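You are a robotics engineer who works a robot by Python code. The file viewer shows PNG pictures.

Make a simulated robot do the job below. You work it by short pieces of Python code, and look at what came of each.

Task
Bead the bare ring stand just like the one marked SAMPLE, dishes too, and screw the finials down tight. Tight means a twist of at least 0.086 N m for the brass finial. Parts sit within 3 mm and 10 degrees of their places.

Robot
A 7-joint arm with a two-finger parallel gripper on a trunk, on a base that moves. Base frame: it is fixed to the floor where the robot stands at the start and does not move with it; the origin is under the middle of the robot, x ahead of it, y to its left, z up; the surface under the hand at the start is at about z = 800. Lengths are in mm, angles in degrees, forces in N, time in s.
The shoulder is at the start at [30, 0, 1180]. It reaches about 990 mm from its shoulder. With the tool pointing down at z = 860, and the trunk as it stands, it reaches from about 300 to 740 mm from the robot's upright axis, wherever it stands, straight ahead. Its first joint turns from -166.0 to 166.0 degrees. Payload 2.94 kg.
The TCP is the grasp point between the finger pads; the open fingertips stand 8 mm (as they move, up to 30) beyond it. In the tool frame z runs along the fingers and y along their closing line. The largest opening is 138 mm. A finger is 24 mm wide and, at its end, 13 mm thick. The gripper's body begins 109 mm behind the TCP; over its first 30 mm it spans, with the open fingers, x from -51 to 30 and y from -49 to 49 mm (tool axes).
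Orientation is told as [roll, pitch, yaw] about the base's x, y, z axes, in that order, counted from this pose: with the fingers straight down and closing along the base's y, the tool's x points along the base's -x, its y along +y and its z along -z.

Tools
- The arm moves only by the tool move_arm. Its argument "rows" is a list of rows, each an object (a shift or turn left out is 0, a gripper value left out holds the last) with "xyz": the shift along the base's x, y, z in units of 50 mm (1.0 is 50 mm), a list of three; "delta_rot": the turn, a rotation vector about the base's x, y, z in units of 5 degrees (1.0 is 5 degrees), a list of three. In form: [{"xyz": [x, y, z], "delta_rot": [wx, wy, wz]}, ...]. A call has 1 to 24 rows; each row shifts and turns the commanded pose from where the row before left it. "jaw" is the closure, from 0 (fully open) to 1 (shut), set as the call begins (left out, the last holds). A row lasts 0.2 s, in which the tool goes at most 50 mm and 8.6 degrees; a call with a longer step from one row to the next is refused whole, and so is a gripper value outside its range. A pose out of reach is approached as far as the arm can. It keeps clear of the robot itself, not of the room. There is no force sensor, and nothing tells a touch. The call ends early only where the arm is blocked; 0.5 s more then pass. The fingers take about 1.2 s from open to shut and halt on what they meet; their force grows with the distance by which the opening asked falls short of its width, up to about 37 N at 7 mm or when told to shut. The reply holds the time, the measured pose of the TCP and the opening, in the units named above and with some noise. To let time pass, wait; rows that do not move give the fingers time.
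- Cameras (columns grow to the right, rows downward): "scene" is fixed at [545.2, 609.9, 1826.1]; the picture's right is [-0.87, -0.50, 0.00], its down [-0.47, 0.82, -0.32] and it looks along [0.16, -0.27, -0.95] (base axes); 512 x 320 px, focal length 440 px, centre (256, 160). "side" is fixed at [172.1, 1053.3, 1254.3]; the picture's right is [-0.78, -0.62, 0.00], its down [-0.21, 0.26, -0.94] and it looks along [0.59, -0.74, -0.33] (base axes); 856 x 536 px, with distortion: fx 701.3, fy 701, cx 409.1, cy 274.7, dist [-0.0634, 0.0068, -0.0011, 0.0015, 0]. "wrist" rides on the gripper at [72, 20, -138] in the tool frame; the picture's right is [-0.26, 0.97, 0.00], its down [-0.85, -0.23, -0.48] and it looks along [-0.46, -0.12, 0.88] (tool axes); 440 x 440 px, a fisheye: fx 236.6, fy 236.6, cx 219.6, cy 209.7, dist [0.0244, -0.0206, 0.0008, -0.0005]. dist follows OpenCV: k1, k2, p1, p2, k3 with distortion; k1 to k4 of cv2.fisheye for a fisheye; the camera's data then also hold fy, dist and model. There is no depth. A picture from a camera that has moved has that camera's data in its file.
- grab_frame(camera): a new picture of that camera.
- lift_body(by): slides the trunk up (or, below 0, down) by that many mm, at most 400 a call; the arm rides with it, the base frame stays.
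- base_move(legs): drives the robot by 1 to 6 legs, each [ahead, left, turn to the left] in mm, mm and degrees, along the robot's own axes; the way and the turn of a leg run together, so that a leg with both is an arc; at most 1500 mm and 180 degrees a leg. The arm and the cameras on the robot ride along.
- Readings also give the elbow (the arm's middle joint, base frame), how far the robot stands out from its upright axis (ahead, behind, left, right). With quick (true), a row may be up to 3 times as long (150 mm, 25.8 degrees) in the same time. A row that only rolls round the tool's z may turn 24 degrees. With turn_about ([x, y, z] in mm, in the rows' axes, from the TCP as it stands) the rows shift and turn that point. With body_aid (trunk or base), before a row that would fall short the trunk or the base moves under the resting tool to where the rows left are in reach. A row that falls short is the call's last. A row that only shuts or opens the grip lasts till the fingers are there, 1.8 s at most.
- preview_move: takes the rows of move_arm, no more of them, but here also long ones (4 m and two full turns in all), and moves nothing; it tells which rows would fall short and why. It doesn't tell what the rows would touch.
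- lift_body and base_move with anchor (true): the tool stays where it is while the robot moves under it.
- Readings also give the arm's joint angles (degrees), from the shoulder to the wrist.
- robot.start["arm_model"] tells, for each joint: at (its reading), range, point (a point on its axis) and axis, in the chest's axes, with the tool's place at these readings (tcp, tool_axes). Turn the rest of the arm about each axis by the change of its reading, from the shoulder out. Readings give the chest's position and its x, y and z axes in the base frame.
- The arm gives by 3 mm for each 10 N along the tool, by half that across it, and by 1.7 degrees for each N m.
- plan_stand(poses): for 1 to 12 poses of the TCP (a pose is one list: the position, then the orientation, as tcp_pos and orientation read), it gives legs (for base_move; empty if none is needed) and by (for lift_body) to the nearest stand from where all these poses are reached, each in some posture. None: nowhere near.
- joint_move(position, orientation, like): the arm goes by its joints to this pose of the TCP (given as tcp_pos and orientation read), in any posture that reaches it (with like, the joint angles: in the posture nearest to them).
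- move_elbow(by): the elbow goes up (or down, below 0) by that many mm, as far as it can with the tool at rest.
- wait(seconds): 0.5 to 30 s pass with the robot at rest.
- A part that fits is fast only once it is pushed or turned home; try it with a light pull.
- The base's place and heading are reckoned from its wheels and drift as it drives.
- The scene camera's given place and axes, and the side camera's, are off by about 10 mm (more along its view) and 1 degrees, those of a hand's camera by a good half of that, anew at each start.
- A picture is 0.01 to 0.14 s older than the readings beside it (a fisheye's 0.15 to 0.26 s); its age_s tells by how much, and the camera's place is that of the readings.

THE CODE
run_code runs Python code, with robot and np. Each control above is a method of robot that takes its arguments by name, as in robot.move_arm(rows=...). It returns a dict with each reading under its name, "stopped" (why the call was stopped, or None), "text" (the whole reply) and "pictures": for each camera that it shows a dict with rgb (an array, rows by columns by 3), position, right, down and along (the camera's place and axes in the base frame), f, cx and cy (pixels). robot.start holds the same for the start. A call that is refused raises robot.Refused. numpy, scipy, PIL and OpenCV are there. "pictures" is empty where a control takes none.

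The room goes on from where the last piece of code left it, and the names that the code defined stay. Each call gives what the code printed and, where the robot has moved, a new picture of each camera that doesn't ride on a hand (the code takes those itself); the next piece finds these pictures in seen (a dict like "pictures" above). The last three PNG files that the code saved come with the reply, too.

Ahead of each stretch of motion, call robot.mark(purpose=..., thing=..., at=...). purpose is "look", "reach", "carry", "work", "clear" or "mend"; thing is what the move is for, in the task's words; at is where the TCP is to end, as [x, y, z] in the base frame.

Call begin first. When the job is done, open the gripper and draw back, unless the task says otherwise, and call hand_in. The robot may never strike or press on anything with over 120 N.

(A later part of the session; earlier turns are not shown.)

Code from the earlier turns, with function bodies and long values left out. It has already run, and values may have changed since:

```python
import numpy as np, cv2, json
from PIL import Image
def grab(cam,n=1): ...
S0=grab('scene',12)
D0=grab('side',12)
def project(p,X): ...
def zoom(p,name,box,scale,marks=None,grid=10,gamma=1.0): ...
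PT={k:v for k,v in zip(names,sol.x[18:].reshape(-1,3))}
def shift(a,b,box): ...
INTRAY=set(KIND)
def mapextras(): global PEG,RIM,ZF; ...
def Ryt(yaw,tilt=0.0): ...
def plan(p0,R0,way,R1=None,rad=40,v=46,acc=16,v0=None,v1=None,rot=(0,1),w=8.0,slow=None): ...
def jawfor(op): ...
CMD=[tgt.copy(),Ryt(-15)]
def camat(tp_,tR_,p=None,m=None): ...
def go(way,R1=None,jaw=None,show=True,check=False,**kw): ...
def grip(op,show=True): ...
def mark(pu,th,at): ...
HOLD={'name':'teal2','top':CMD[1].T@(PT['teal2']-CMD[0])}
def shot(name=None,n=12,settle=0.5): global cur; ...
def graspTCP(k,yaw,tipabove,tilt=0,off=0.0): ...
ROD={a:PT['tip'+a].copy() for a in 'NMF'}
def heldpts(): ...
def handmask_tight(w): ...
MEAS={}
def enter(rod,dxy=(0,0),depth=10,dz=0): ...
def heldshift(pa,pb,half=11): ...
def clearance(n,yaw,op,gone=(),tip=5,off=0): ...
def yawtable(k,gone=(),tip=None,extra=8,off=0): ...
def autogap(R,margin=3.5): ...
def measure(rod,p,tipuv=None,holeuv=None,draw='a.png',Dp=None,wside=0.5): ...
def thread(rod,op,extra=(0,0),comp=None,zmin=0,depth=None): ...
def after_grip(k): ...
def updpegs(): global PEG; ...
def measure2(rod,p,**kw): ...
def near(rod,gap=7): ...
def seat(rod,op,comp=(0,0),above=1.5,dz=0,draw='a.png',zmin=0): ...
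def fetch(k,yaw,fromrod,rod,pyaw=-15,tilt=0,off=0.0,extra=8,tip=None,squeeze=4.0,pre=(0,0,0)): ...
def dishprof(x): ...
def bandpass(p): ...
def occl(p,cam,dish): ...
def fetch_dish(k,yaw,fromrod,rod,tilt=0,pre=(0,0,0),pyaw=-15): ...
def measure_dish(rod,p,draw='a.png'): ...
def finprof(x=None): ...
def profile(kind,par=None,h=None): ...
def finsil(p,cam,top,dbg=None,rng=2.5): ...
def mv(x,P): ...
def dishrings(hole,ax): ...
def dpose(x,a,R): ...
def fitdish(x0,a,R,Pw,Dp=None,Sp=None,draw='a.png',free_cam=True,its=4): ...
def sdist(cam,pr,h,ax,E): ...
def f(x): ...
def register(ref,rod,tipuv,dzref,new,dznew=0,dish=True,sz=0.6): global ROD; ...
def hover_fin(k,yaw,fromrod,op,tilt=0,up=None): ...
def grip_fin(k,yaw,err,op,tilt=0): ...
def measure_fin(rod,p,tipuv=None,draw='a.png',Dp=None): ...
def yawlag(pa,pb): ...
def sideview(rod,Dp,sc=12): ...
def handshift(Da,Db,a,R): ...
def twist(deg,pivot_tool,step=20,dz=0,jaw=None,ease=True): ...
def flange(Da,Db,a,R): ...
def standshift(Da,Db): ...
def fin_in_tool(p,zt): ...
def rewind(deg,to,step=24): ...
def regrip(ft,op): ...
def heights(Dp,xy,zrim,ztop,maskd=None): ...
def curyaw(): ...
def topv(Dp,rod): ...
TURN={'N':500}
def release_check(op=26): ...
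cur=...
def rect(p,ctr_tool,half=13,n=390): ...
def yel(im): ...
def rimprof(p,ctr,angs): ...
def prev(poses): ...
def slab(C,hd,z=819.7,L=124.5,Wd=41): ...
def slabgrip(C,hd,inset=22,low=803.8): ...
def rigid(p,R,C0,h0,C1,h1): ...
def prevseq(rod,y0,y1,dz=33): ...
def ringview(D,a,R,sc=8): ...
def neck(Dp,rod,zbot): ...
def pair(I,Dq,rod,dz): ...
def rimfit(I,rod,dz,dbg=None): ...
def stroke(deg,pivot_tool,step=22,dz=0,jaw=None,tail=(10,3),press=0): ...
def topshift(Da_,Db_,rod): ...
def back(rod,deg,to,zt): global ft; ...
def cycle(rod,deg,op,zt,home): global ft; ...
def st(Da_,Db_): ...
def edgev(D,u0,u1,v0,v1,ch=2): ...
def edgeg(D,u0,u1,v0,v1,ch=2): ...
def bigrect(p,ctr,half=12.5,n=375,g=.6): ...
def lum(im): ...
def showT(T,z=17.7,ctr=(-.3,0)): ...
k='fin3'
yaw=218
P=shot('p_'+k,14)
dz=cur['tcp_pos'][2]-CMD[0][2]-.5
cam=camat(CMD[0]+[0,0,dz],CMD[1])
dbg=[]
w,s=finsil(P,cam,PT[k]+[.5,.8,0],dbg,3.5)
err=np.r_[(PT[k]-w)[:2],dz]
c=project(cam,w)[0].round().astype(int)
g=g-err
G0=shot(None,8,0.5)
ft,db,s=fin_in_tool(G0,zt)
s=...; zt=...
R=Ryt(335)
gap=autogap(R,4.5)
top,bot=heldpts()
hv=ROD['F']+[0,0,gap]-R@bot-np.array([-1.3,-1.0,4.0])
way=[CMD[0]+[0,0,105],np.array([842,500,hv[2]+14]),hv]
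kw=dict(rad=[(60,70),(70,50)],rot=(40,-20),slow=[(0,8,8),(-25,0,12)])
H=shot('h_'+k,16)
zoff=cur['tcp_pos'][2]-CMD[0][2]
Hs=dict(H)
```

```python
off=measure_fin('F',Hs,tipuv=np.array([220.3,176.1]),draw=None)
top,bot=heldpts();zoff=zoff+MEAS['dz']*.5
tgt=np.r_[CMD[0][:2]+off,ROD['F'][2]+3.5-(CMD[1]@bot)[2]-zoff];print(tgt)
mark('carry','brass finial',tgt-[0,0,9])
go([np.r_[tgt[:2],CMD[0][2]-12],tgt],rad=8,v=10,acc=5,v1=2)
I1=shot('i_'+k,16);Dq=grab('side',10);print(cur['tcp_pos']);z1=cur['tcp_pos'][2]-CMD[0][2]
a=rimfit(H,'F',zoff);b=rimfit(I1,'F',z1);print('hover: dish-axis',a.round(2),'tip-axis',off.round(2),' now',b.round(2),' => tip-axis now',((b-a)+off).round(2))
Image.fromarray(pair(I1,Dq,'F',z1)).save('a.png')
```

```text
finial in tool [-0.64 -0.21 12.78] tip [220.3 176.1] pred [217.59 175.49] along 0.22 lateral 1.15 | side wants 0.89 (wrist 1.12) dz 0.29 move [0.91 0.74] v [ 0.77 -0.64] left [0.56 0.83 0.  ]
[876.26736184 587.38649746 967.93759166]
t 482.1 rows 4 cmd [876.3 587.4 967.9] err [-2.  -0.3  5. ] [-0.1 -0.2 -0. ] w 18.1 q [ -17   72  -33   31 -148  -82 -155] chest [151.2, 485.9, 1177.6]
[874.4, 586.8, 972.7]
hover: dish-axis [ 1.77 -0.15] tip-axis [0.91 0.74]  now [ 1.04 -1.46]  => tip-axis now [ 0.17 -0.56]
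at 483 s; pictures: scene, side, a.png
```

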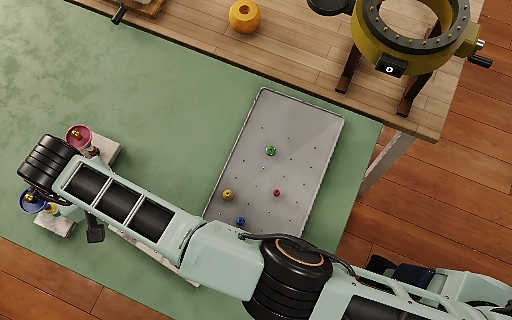

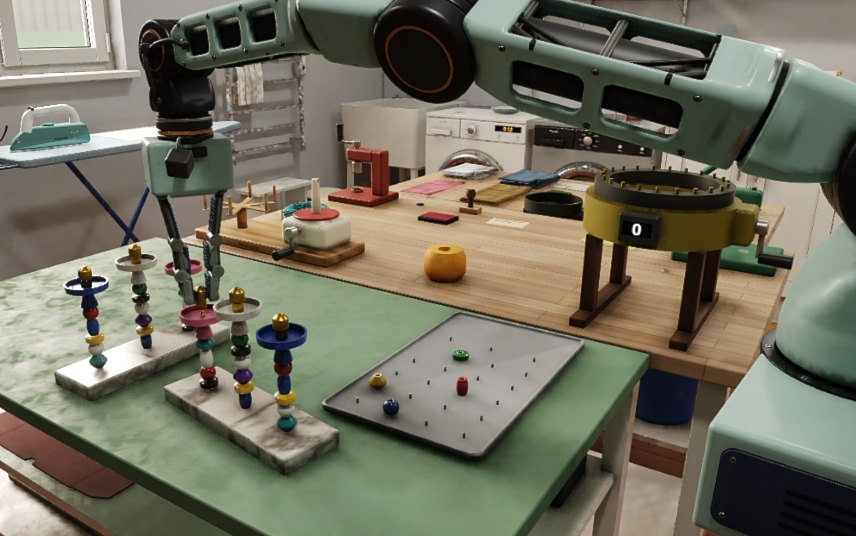

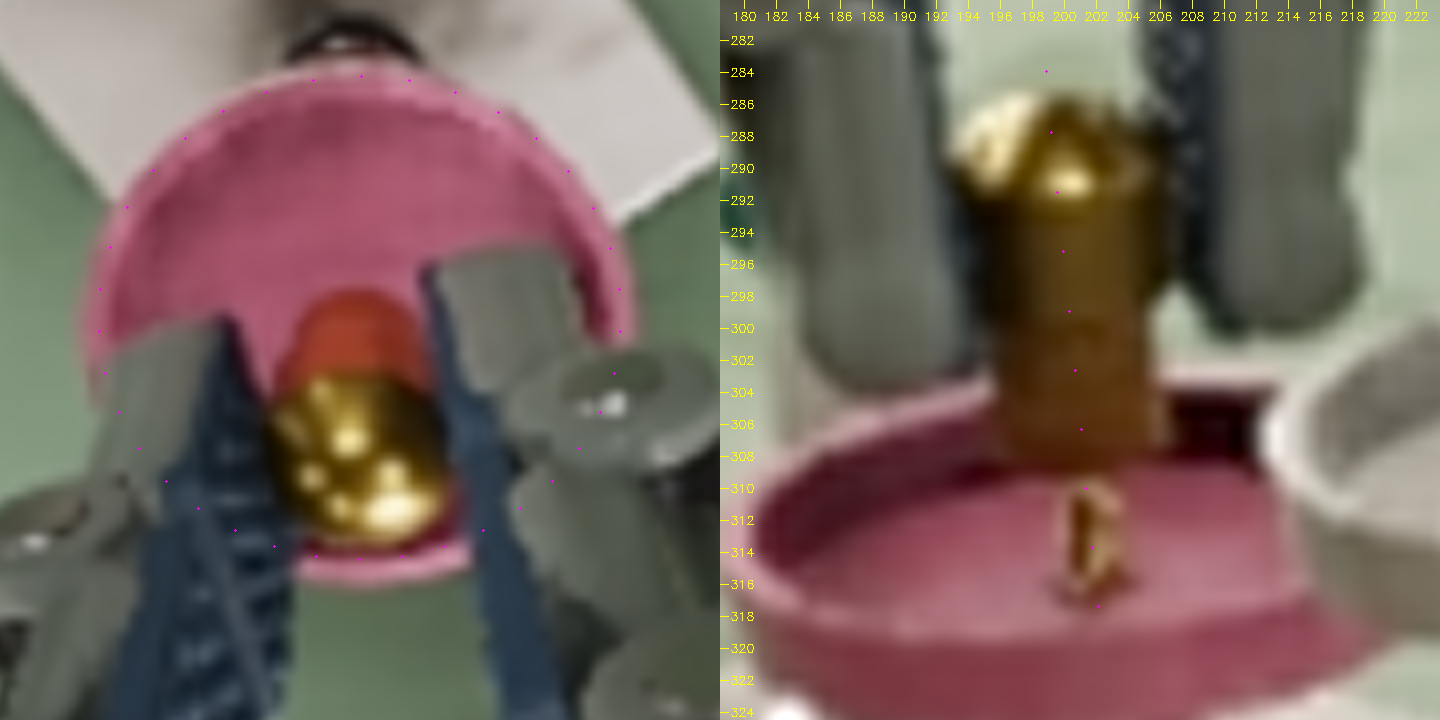

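```python
tgt=CMD[0]+[.15,-.3,-10.5]
mark('carry','brass finial',tgt)
go([np.r_[tgt[:2],CMD[0][2]-1.5],tgt],rad=1,v=3,acc=2,v0=1.5,v1=1.5)
I2=shot('s_'+k,16);Dq2=grab('side',10);print(cur['tcp_pos'],cur['width'],'hand',handshift(Dq,Dq2,CMD[0]+[0,0,8],CMD[1]));print(fin_in_tool(I2,12.7)[0].round(2),'topv',topv(Dq2,'F'))
Image.fromarray(pair(I2,Dq2,'F',cur['tcp_pos'][2]-CMD[0][2])).save('a.png');DF0=Dq2
```

```text
t 483.5 rows 4 cmd [876.4 587.1 957.4] err [-0.8 -2.4  5.7] [-0.1 -0.2 -0. ] w 18.1 q [ -17   72  -33   31 -148  -81 -155] chest [151.3, 485.8, 1177.6]
[875.6, 584.7, 963.1] 18.1 hand [-0.41 -9.42]
[ 1.00e-02 -1.90e-01  1.27e+01] topv 24.14
at 484 s; pictures: scene, side, a.png
```

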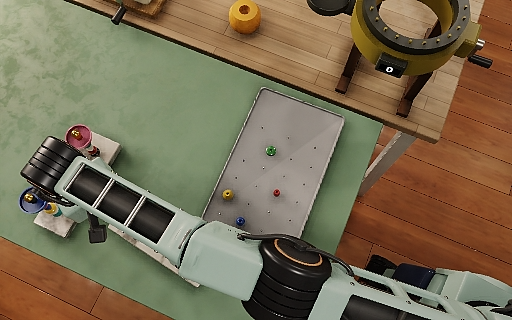

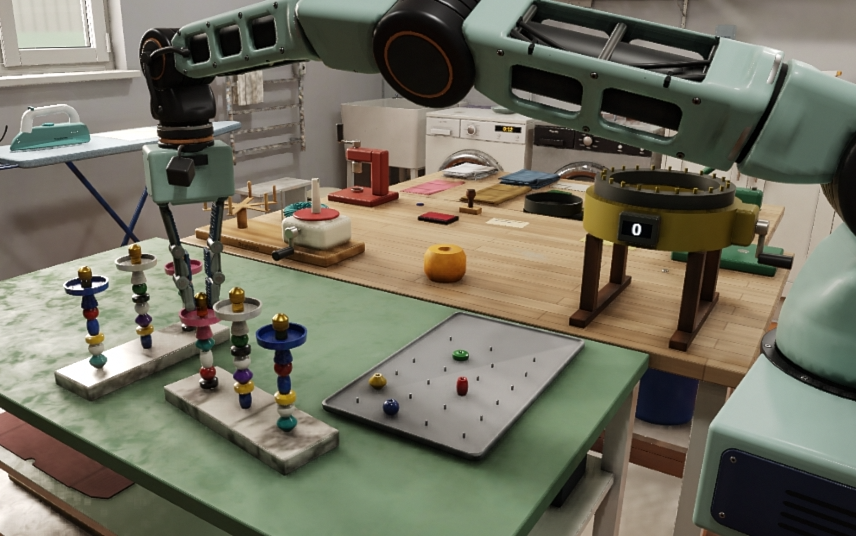

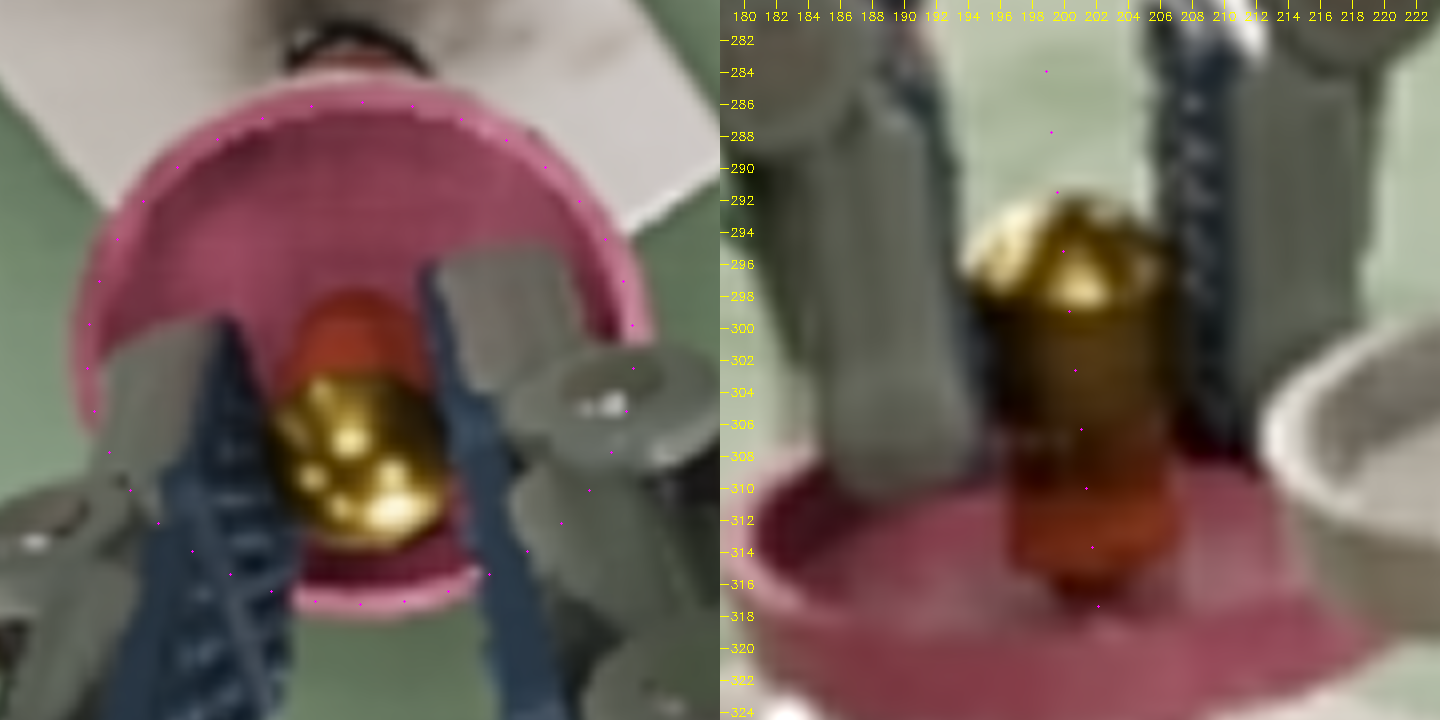

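```python
print(prev([(CMD[0]-[0,0,2],Ryt(y)) for y in np.linspace(335,12,16)[1:]]))
mark('work','brass finial',CMD[0]-[0,0,2])
stroke(-323,[-.2,0,25],22.5,dz=-.6,press=1.4);TURN['F']=323
Dq=grab('side',6);print('stand',st(DF0,Dq))
DFs=[back('F',323,[876.4,587.2,956.6],12.5)]
def tp(D): return edgev(D,200,201,287,296)
print('top %.2f -> %.2f'%(tp(DF0),tp(DFs[-1])))
```

```text
every row is in reach
t 488.2 rows 18 cmd [876.4 587.  955.4] err [-1.6 -0.2  7.5] [-0.  -0.3 -0.3] w 18.1 q [ -23   79  -67   32 -115  -87  162] chest [151.4, 486.4, 1178.7]
stand [ 0.02 -0.01  0.   -0.05]
t 492.1 rows 15 cmd [876.4 587.2 956.6] err [-1.5 -2.7  4.6] [ 0.2 -0.1  0.1] w 25.9 q [ -18   73  -39   31 -142  -82 -156] chest [151.2, 486.2, 1179.6]
topv 23.2 fin in tool [-1.28 -0.24 12.5 ] 0.45 [875.0, 584.5, 961.3]
top 292.29 -> 292.88
at 493 s; pictures: scene, side, a.png
```

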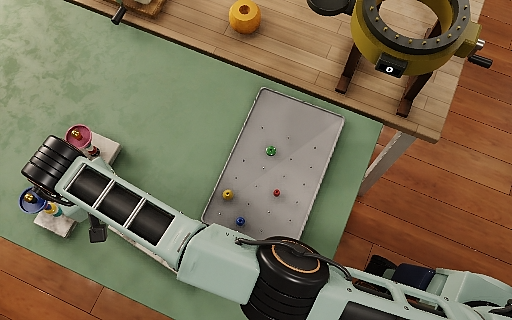

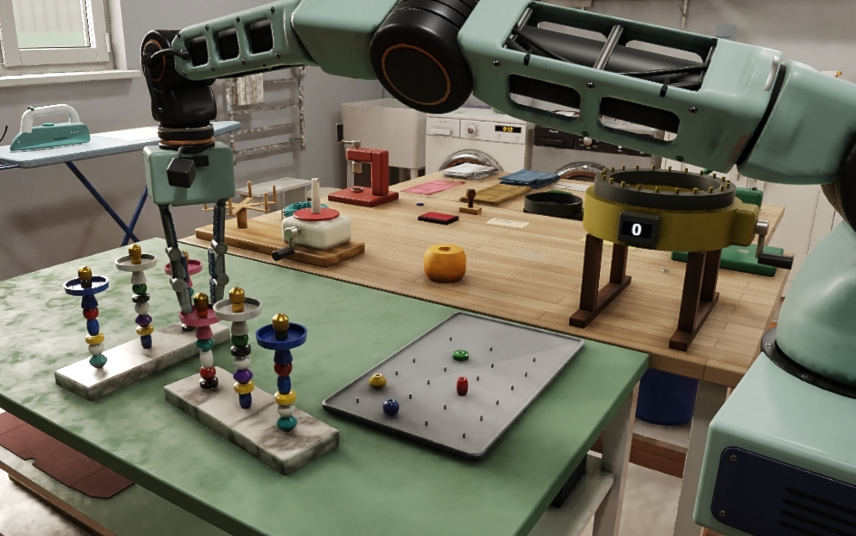

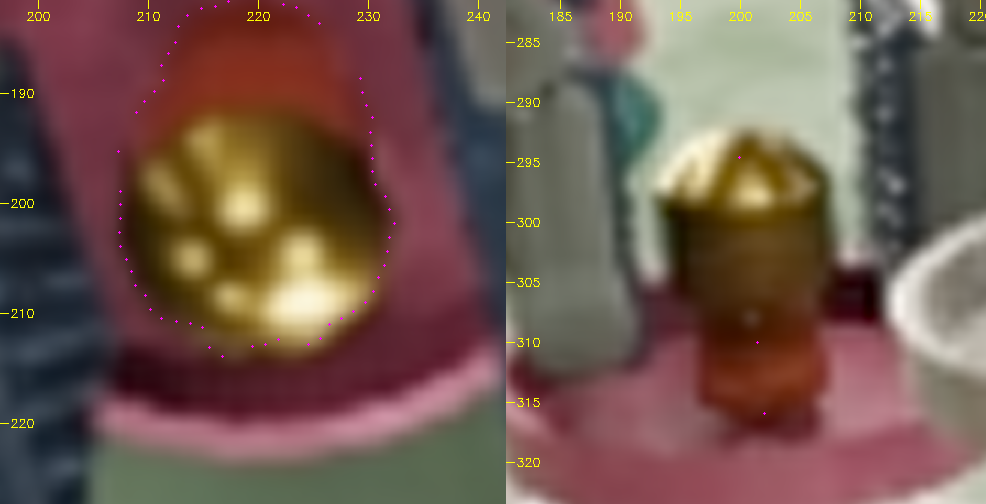

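```python
ft=ft*[.7,1,1]
for i in range(3):
    home=(CMD[0]+CMD[1]@np.r_[ft[:2],0])[:2]
    DFs.append(cycle('F',323,15.6 if i<2 else 16.0,11.2,home));sk=tp(DFs[-1])-tp(DFs[-2]);ss=st(DF0,DFs[-1]);print('sank px %.2f'%sk,'stand',ss)
    if sk<.3 or abs(ss).max()>1.5: break
```

```text
t 493.5 rows 3 cmd [877.1 586.6 956.6] err [-2.  -1.8  4.6] [ 0.2  0.1 -0.1] w 17.9 q [ -18   74  -39   30 -142  -82 -156] chest [151.1, 486.7, 1179.6]
t 497.3 rows 17 cmd [877.1 586.6 956. ] err [-1.8 -1.7  4.9] [ 0.   0.3 -0.2] w 17.9 q [ -22   80  -67   29 -115  -89  163] chest [151.4, 486.6, 1179.6]
turned 646 stand [ 0.02 -0.01]
t 501.3 rows 15 cmd [877.1 586.6 956. ] err [-0.3 -1.2  6.8] [ 0.  -0.1 -0.1] w 25.9 q [ -18   74  -40   31 -142  -82 -156] chest [151.2, 486.5, 1179.2]
topv 22.54 fin in tool [ 1.02 -0.42 11.2 ] 0.36 [876.7, 585.4, 962.9]
sank px 0.50 stand [ 0.05 -0.04 -0.03 -0.06]
t 502.4 rows 3 cmd [876.  586.7 956. ] err [-0.7 -1.5  4.5] [ 0.  -0.1 -0.2] w 17.8 q [ -19   73  -40   33 -142  -81 -157] chest [151.7, 486.5, 1179.1]
t 506.2 rows 17 cmd [876.  586.7 955.4] err [-0.7 -1.5  4.8] [ 0.  -0.2 -0.6] w 18.2 q [ -23   79  -68   32 -114  -88  162] chest [151.7, 486.7, 1179.2]
turned 969 stand [0.   0.02]
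t 510.5 rows 15 cmd [876.  586.7 955.4] err [-1.  -0.6  5.9] [-0.  -0.  -0.4] w 25.9 q [ -18   74  -40   31 -142  -82 -156] chest [151.5, 486.2, 1179.8]
topv 21.87 fin in tool [ 0.19  0.87 11.2 ] 0.39 [874.9, 586.1, 961.3]
sank px 0.71 stand [ 0.1  -0.04  0.03 -0.04]
t 511.9 rows 3 cmd [876.2 587.5 955.4] err [-1.8 -2.7  6.6] [ 0.2 -0.1 -0.3] w 17.9 q [ -18   74  -40   31 -142  -82 -156] chest [151.5, 486.2, 1179.8]
t 515.6 rows 17 cmd [876.2 587.5 954.8] err [-1.8 -2.4  6.7] [ 0.1 -0.2 -0.2] w 17.9 q [ -23   80  -68   31 -114  -88  162] chest [151.5, 486.1, 1179.8]
turned 1292 stand [0.03 0.01]
t 519.6 rows 15 cmd [876.2 587.5 954.8] err [-2.9 -0.6  6. ] [ 0.  -0.2 -0.1] w 25.7 q [ -19   74  -44   32 -138  -82 -157] chest [150.8, 485.3, 1181.9]
topv 21.06 fin in tool [-0.59 -0.8  11.2 ] 0.16 [873.4, 586.8, 960.9]
sank px 0.46 stand [ 0.11 -0.06  0.04 -0.06]
at 520 s; pictures: scene, side, a.png
```

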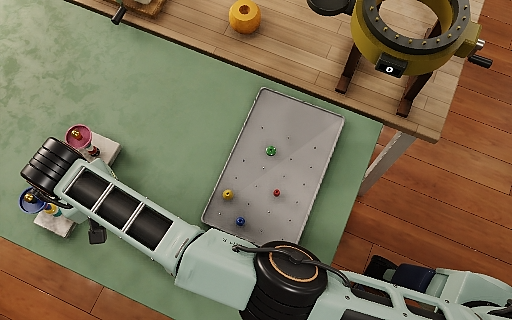

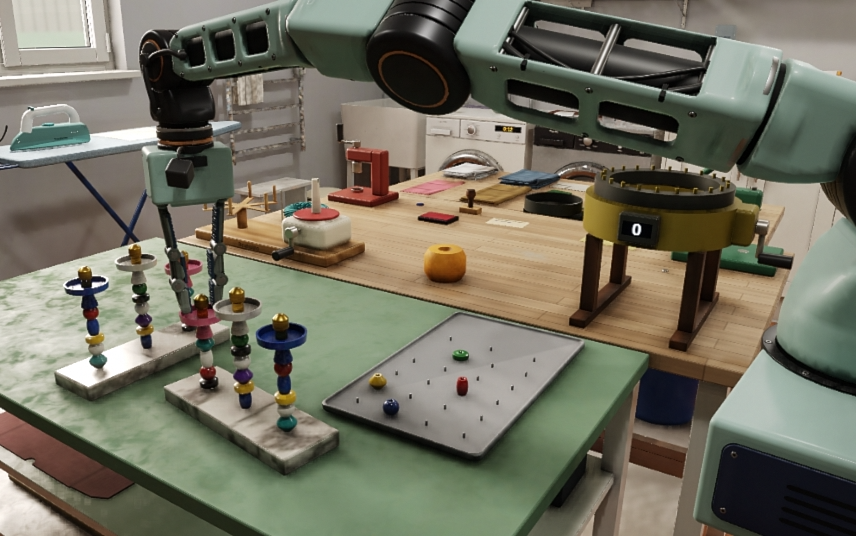

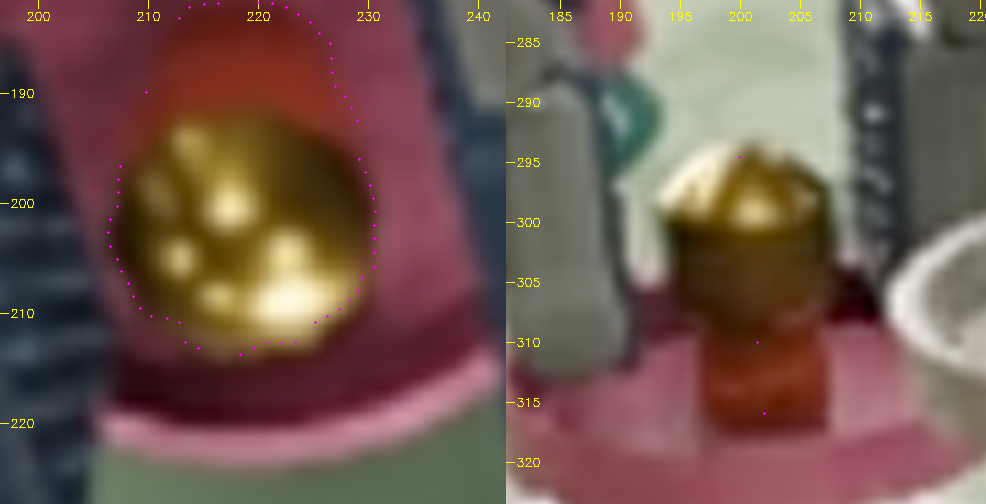

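```python
mark('work','brass finial',CMD[0]);regrip(np.clip(ft,-2.5,2.5)*[.7,.8,1],16.0);D1=grab('side',12)
stroke(-135,[0,0,25],22.5,dz=-0.2);TURN['F']+=135
grip(12.5)
T=[shot(None,16)];TD=[grab('side',12)];print('stand',st(D1,TD[0]),cur['width'])
for s_ in (27,27,27,18):
    stroke(-s_,[0,0,25],12,tail=(3,));TURN['F']+=s_
    T.append(shot(None,20));TD.append(grab('side',12));ss=st(TD[0],TD[-1])
    print(TURN['F'],cur['orientation'],round(curyaw(),1),'w',cur['width'],'stand',ss,'top %.2f'%tp(TD[-1]))
    if abs(ss).max()>1.0: break
print('top before %.2f %.2f'%(tp(DFs[-1]),tp(D1)))
showT(T,16.3)
```

```text
t 521.0 rows 3 cmd [876.3 586.8 954.8] err [-2.3 -0.8  5.6] [-0.  -0.  -0.3] w 18.0 q [ -20   74  -44   32 -138  -82 -157] chest [150.8, 485.3, 1181.8]
t 523.0 rows 8 cmd [876.3 586.8 954.6] err [-1.3 -0.1  6.2] [ 0.1 -0.1 -0.3] w 18.0 q [ -21   76  -53   31 -128  -84  -24] chest [152.5, 486.6, 1178.1]
t 523.5 rows 1 cmd [876.3 586.8 954.6] err [-1.4 -0.1  6.1] [ 0.3 -0.1 -0.4] w 18.0 q [ -21   76  -53   32 -128  -84  -24] chest [152.6, 486.7, 1178.0]
stand [-0.03 -0.04  0.06  0.01] 18.0
t 525.2 rows 4 cmd [876.3 586.8 954.6] err [-1.3 -0.3  6.1] [ 0.1 -0.1 -0.2] w 18.0 q [ -21   77  -56   31 -126  -85    3] chest [152.7, 486.7, 1178.0]
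1454 [-0.1, 0.1, 172.7] 173.0 w 18.0 stand [ 0.02  0.01 -0.    0.01] top 295.02
t 527.1 rows 4 cmd [876.3 586.8 954.6] err [-1.5 -0.6  6.1] [ 0.  -0.1  0. ] w 18.0 q [ -22   77  -58   31 -124  -85   29] chest [152.4, 486.5, 1178.0]
1481 [-0.1, 0.1, 146.0] 146.0 w 18.0 stand [ 0.04 -0.01  0.02  0.02] top 294.98
t 528.7 rows 4 cmd [876.3 586.8 954.6] err [-1.4 -1.6  6.8] [-0.  -0.4  0.1] w 18.0 q [ -22   77  -60   32 -122  -86   55] chest [152.6, 486.6, 1178.1]
1508 [-0.3, 0.2, 119.0] 119.0 w 18.0 stand [-0.   -0.03  0.04  0.01] top 295.02
t 530.0 rows 3 cmd [876.3 586.8 954.6] err [-2.  -0.7  6.4] [ 0.1 -0.1  0.1] w 18.0 q [ -22   78  -62   31 -120  -86   73] chest [152.5, 486.7, 1178.0]
1526 [-0.2, 0.0, 100.9] 101.0 w 18.0 stand [-0.01 -0.08  0.    0.02] top 288.72
top before 294.55 294.54
at 531 s; pictures: scene, side, a.png
```

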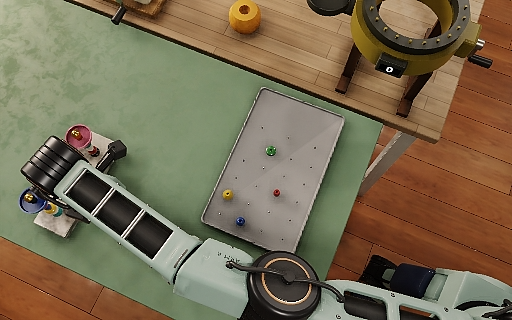

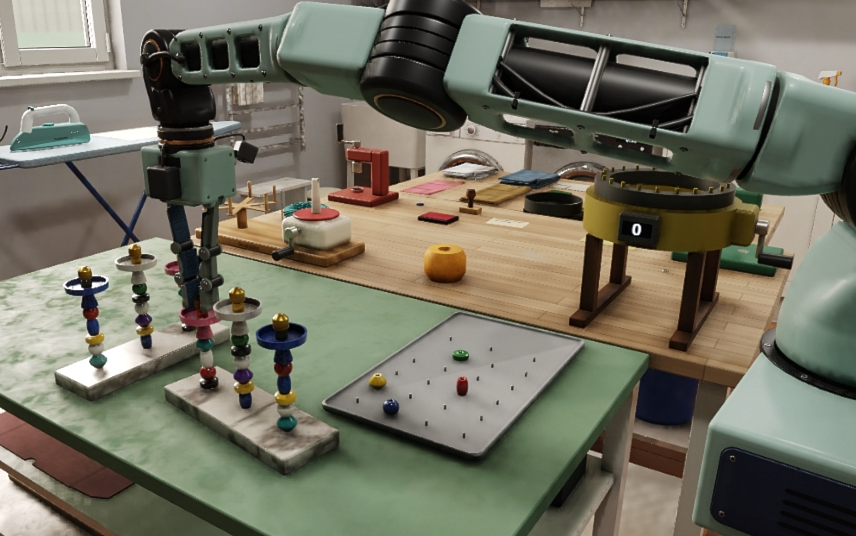

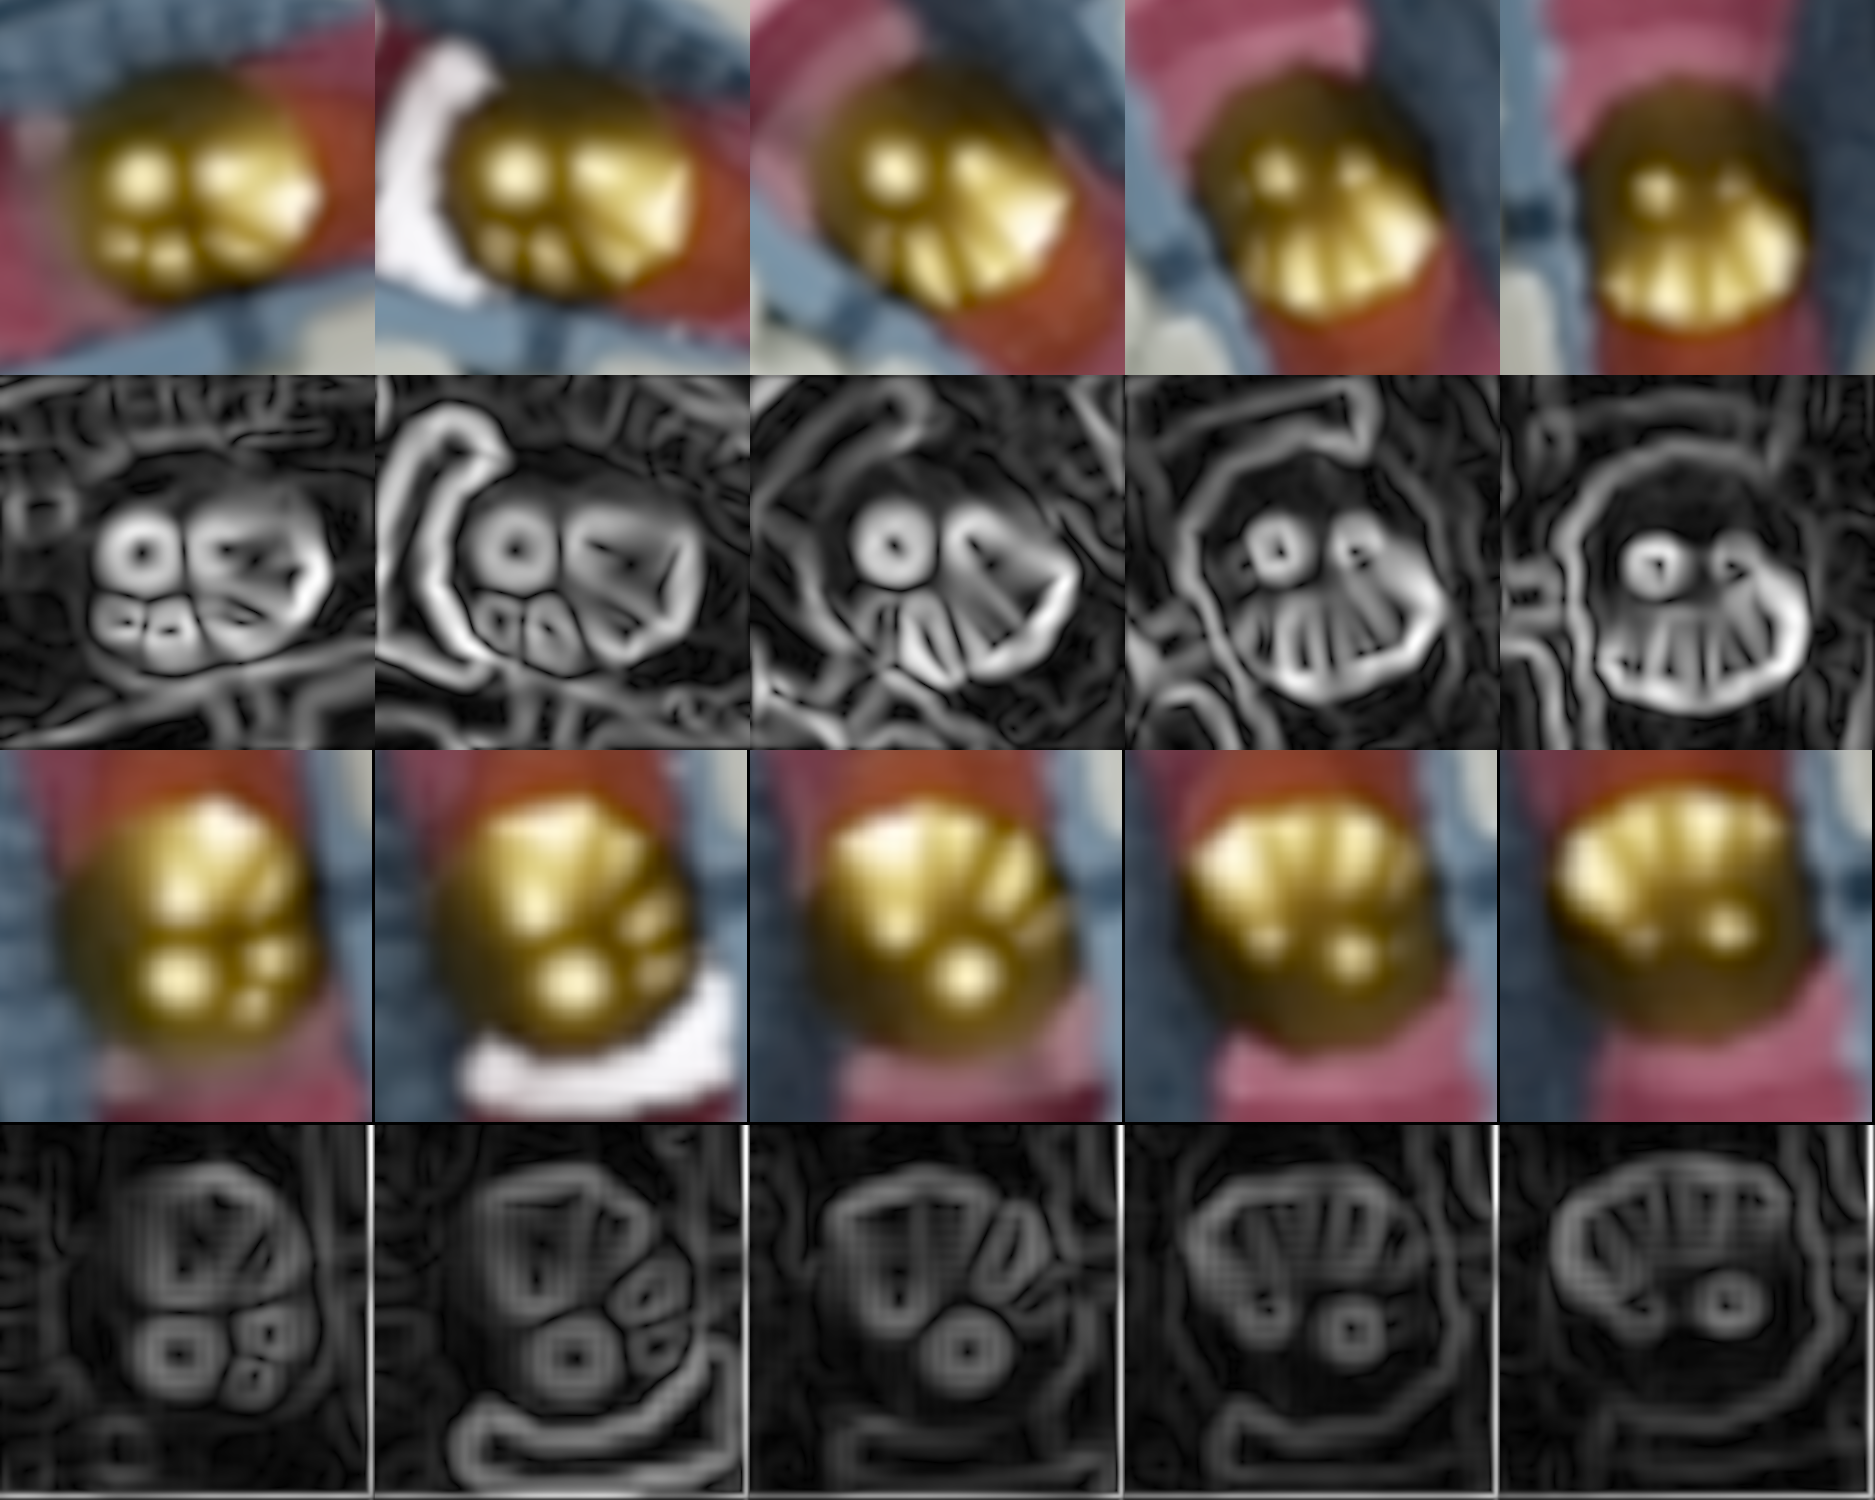

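```python
end1=np.array([815,455,1015.])
mark('clear','brass finial',end1);grip(28,show=False)
way=[np.r_[CMD[0][:2],1004],end1]
kw=dict(rad=[(20,50)],slow=[(0,12,12)])
for p,R_ in plan(CMD[0],CMD[1],way,None,**kw): print(p.round(0),round(np.hypot(*(p[:2]-ROD['M'][:2]))),end=' | ')
go(way,check=True,**kw)
Wf=shot('final1',14);zoom(Wf,'a.png',(70,130,370,400),4,gamma=.9,grid=0)
```

```text
[876. 587. 965.] 81 | [876. 587. 983.] 81 | [ 867.  566. 1004.] 75 | [ 848.  526. 1009.] 83 | [ 831.  489. 1012.] 107 | [ 820.  465. 1014.] 127 | [ 815.  455. 1015.] 136 | t 533.7 rows 7 cmd [ 815.  455. 1015.] err [-0.8 -1.8  6.1] [ 0.1 -0.1 -0.2] w 28.1 q [ -25   64  -63   62 -126  -81   51] chest [152.1, 486.2, 1180.6]
at 534 s; pictures: scene, side, a.png
```

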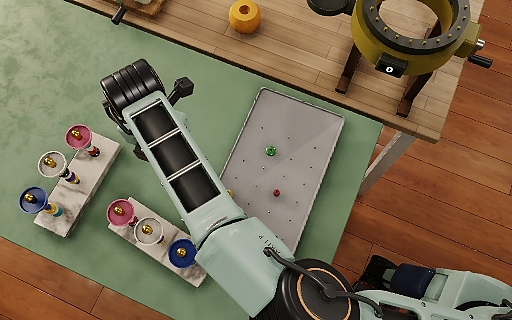

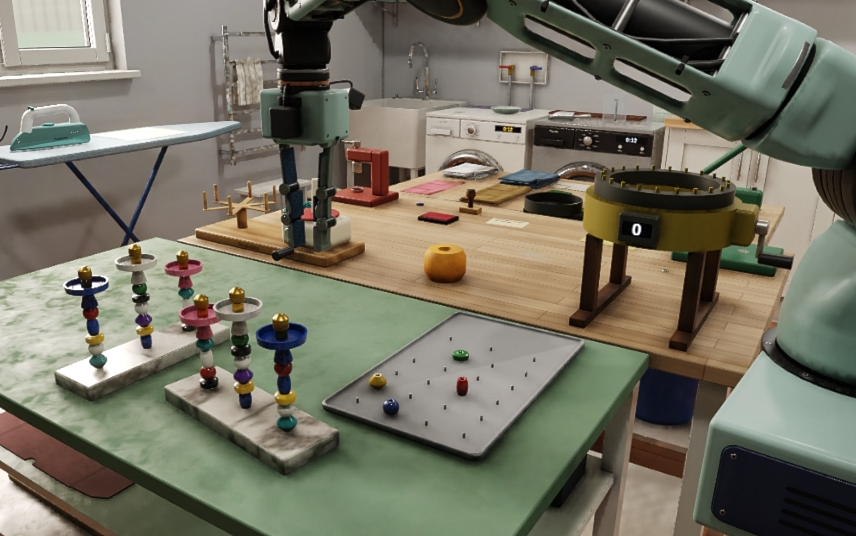

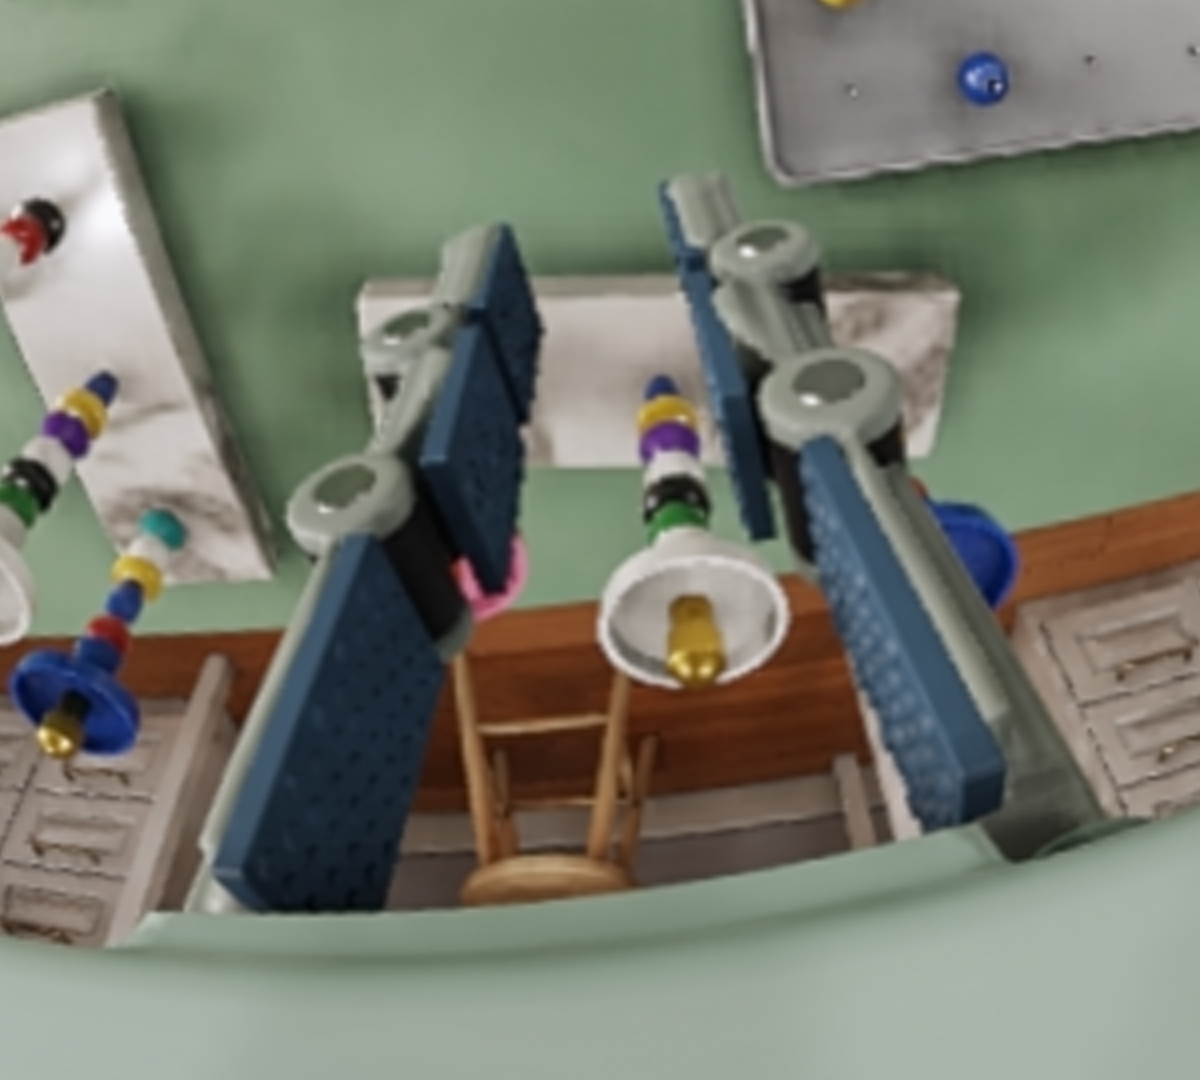

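```python
end2=np.array([670,340,1040.])
mark('clear','ring stand',end2);go([end2],jaw=0.0,check=True)
cur=robot.wait(seconds=0.6)
Dz=grab('side',16);Sz=grab('scene',12)
zoom(Dz,'a.png',(45,238,350,480),5,gamma=.8,grid=0)
Image.fromarray(np.vstack([np.hstack([zoom(D,None,(40,230,640,490),1,grid=0),]) for D in (D0,Dz)])).resize((1500,1300),Image.LANCZOS).save('b.png')
Image.fromarray(np.vstack([zoom(S,None,(0,0,512,320),2,grid=0) for S in (S0,Sz)])).save('c.png')
print('sample shift px',shift(D0['rgb'],Dz['rgb'],(50,255,165,400)),'tray',shift(D0['rgb'],Dz['rgb'],(430,430,520,465)),'stand since sliding',st(DF0,Dz))
print('tops: M %.2f F %.2f'%(edgev(Dz,235,236,281,290),tp(Dz)),[topv(Dz,r) for r in 'NMF'],cur['width'])
```

```text
t 536.0 rows 7 cmd [ 670.  340. 1040.] err [-0.5 -2.2  7.1] [ 0.   0.  -0.1] w 137.7 q [ -29   49  -70   96 -132  -72   27] chest [152.1, 486.2, 1180.6]
sample shift px [0.03 0.02] tray [ 0.37 -0.41] stand since sliding [-0.02 -0.27  0.12 -0.02]
tops: M 286.27 F 295.15 [np.float64(20.93), np.float64(21.01), np.float64(20.26)] 137.7
at 537 s; pictures: scene, side, a.png, b.png, c.png
```

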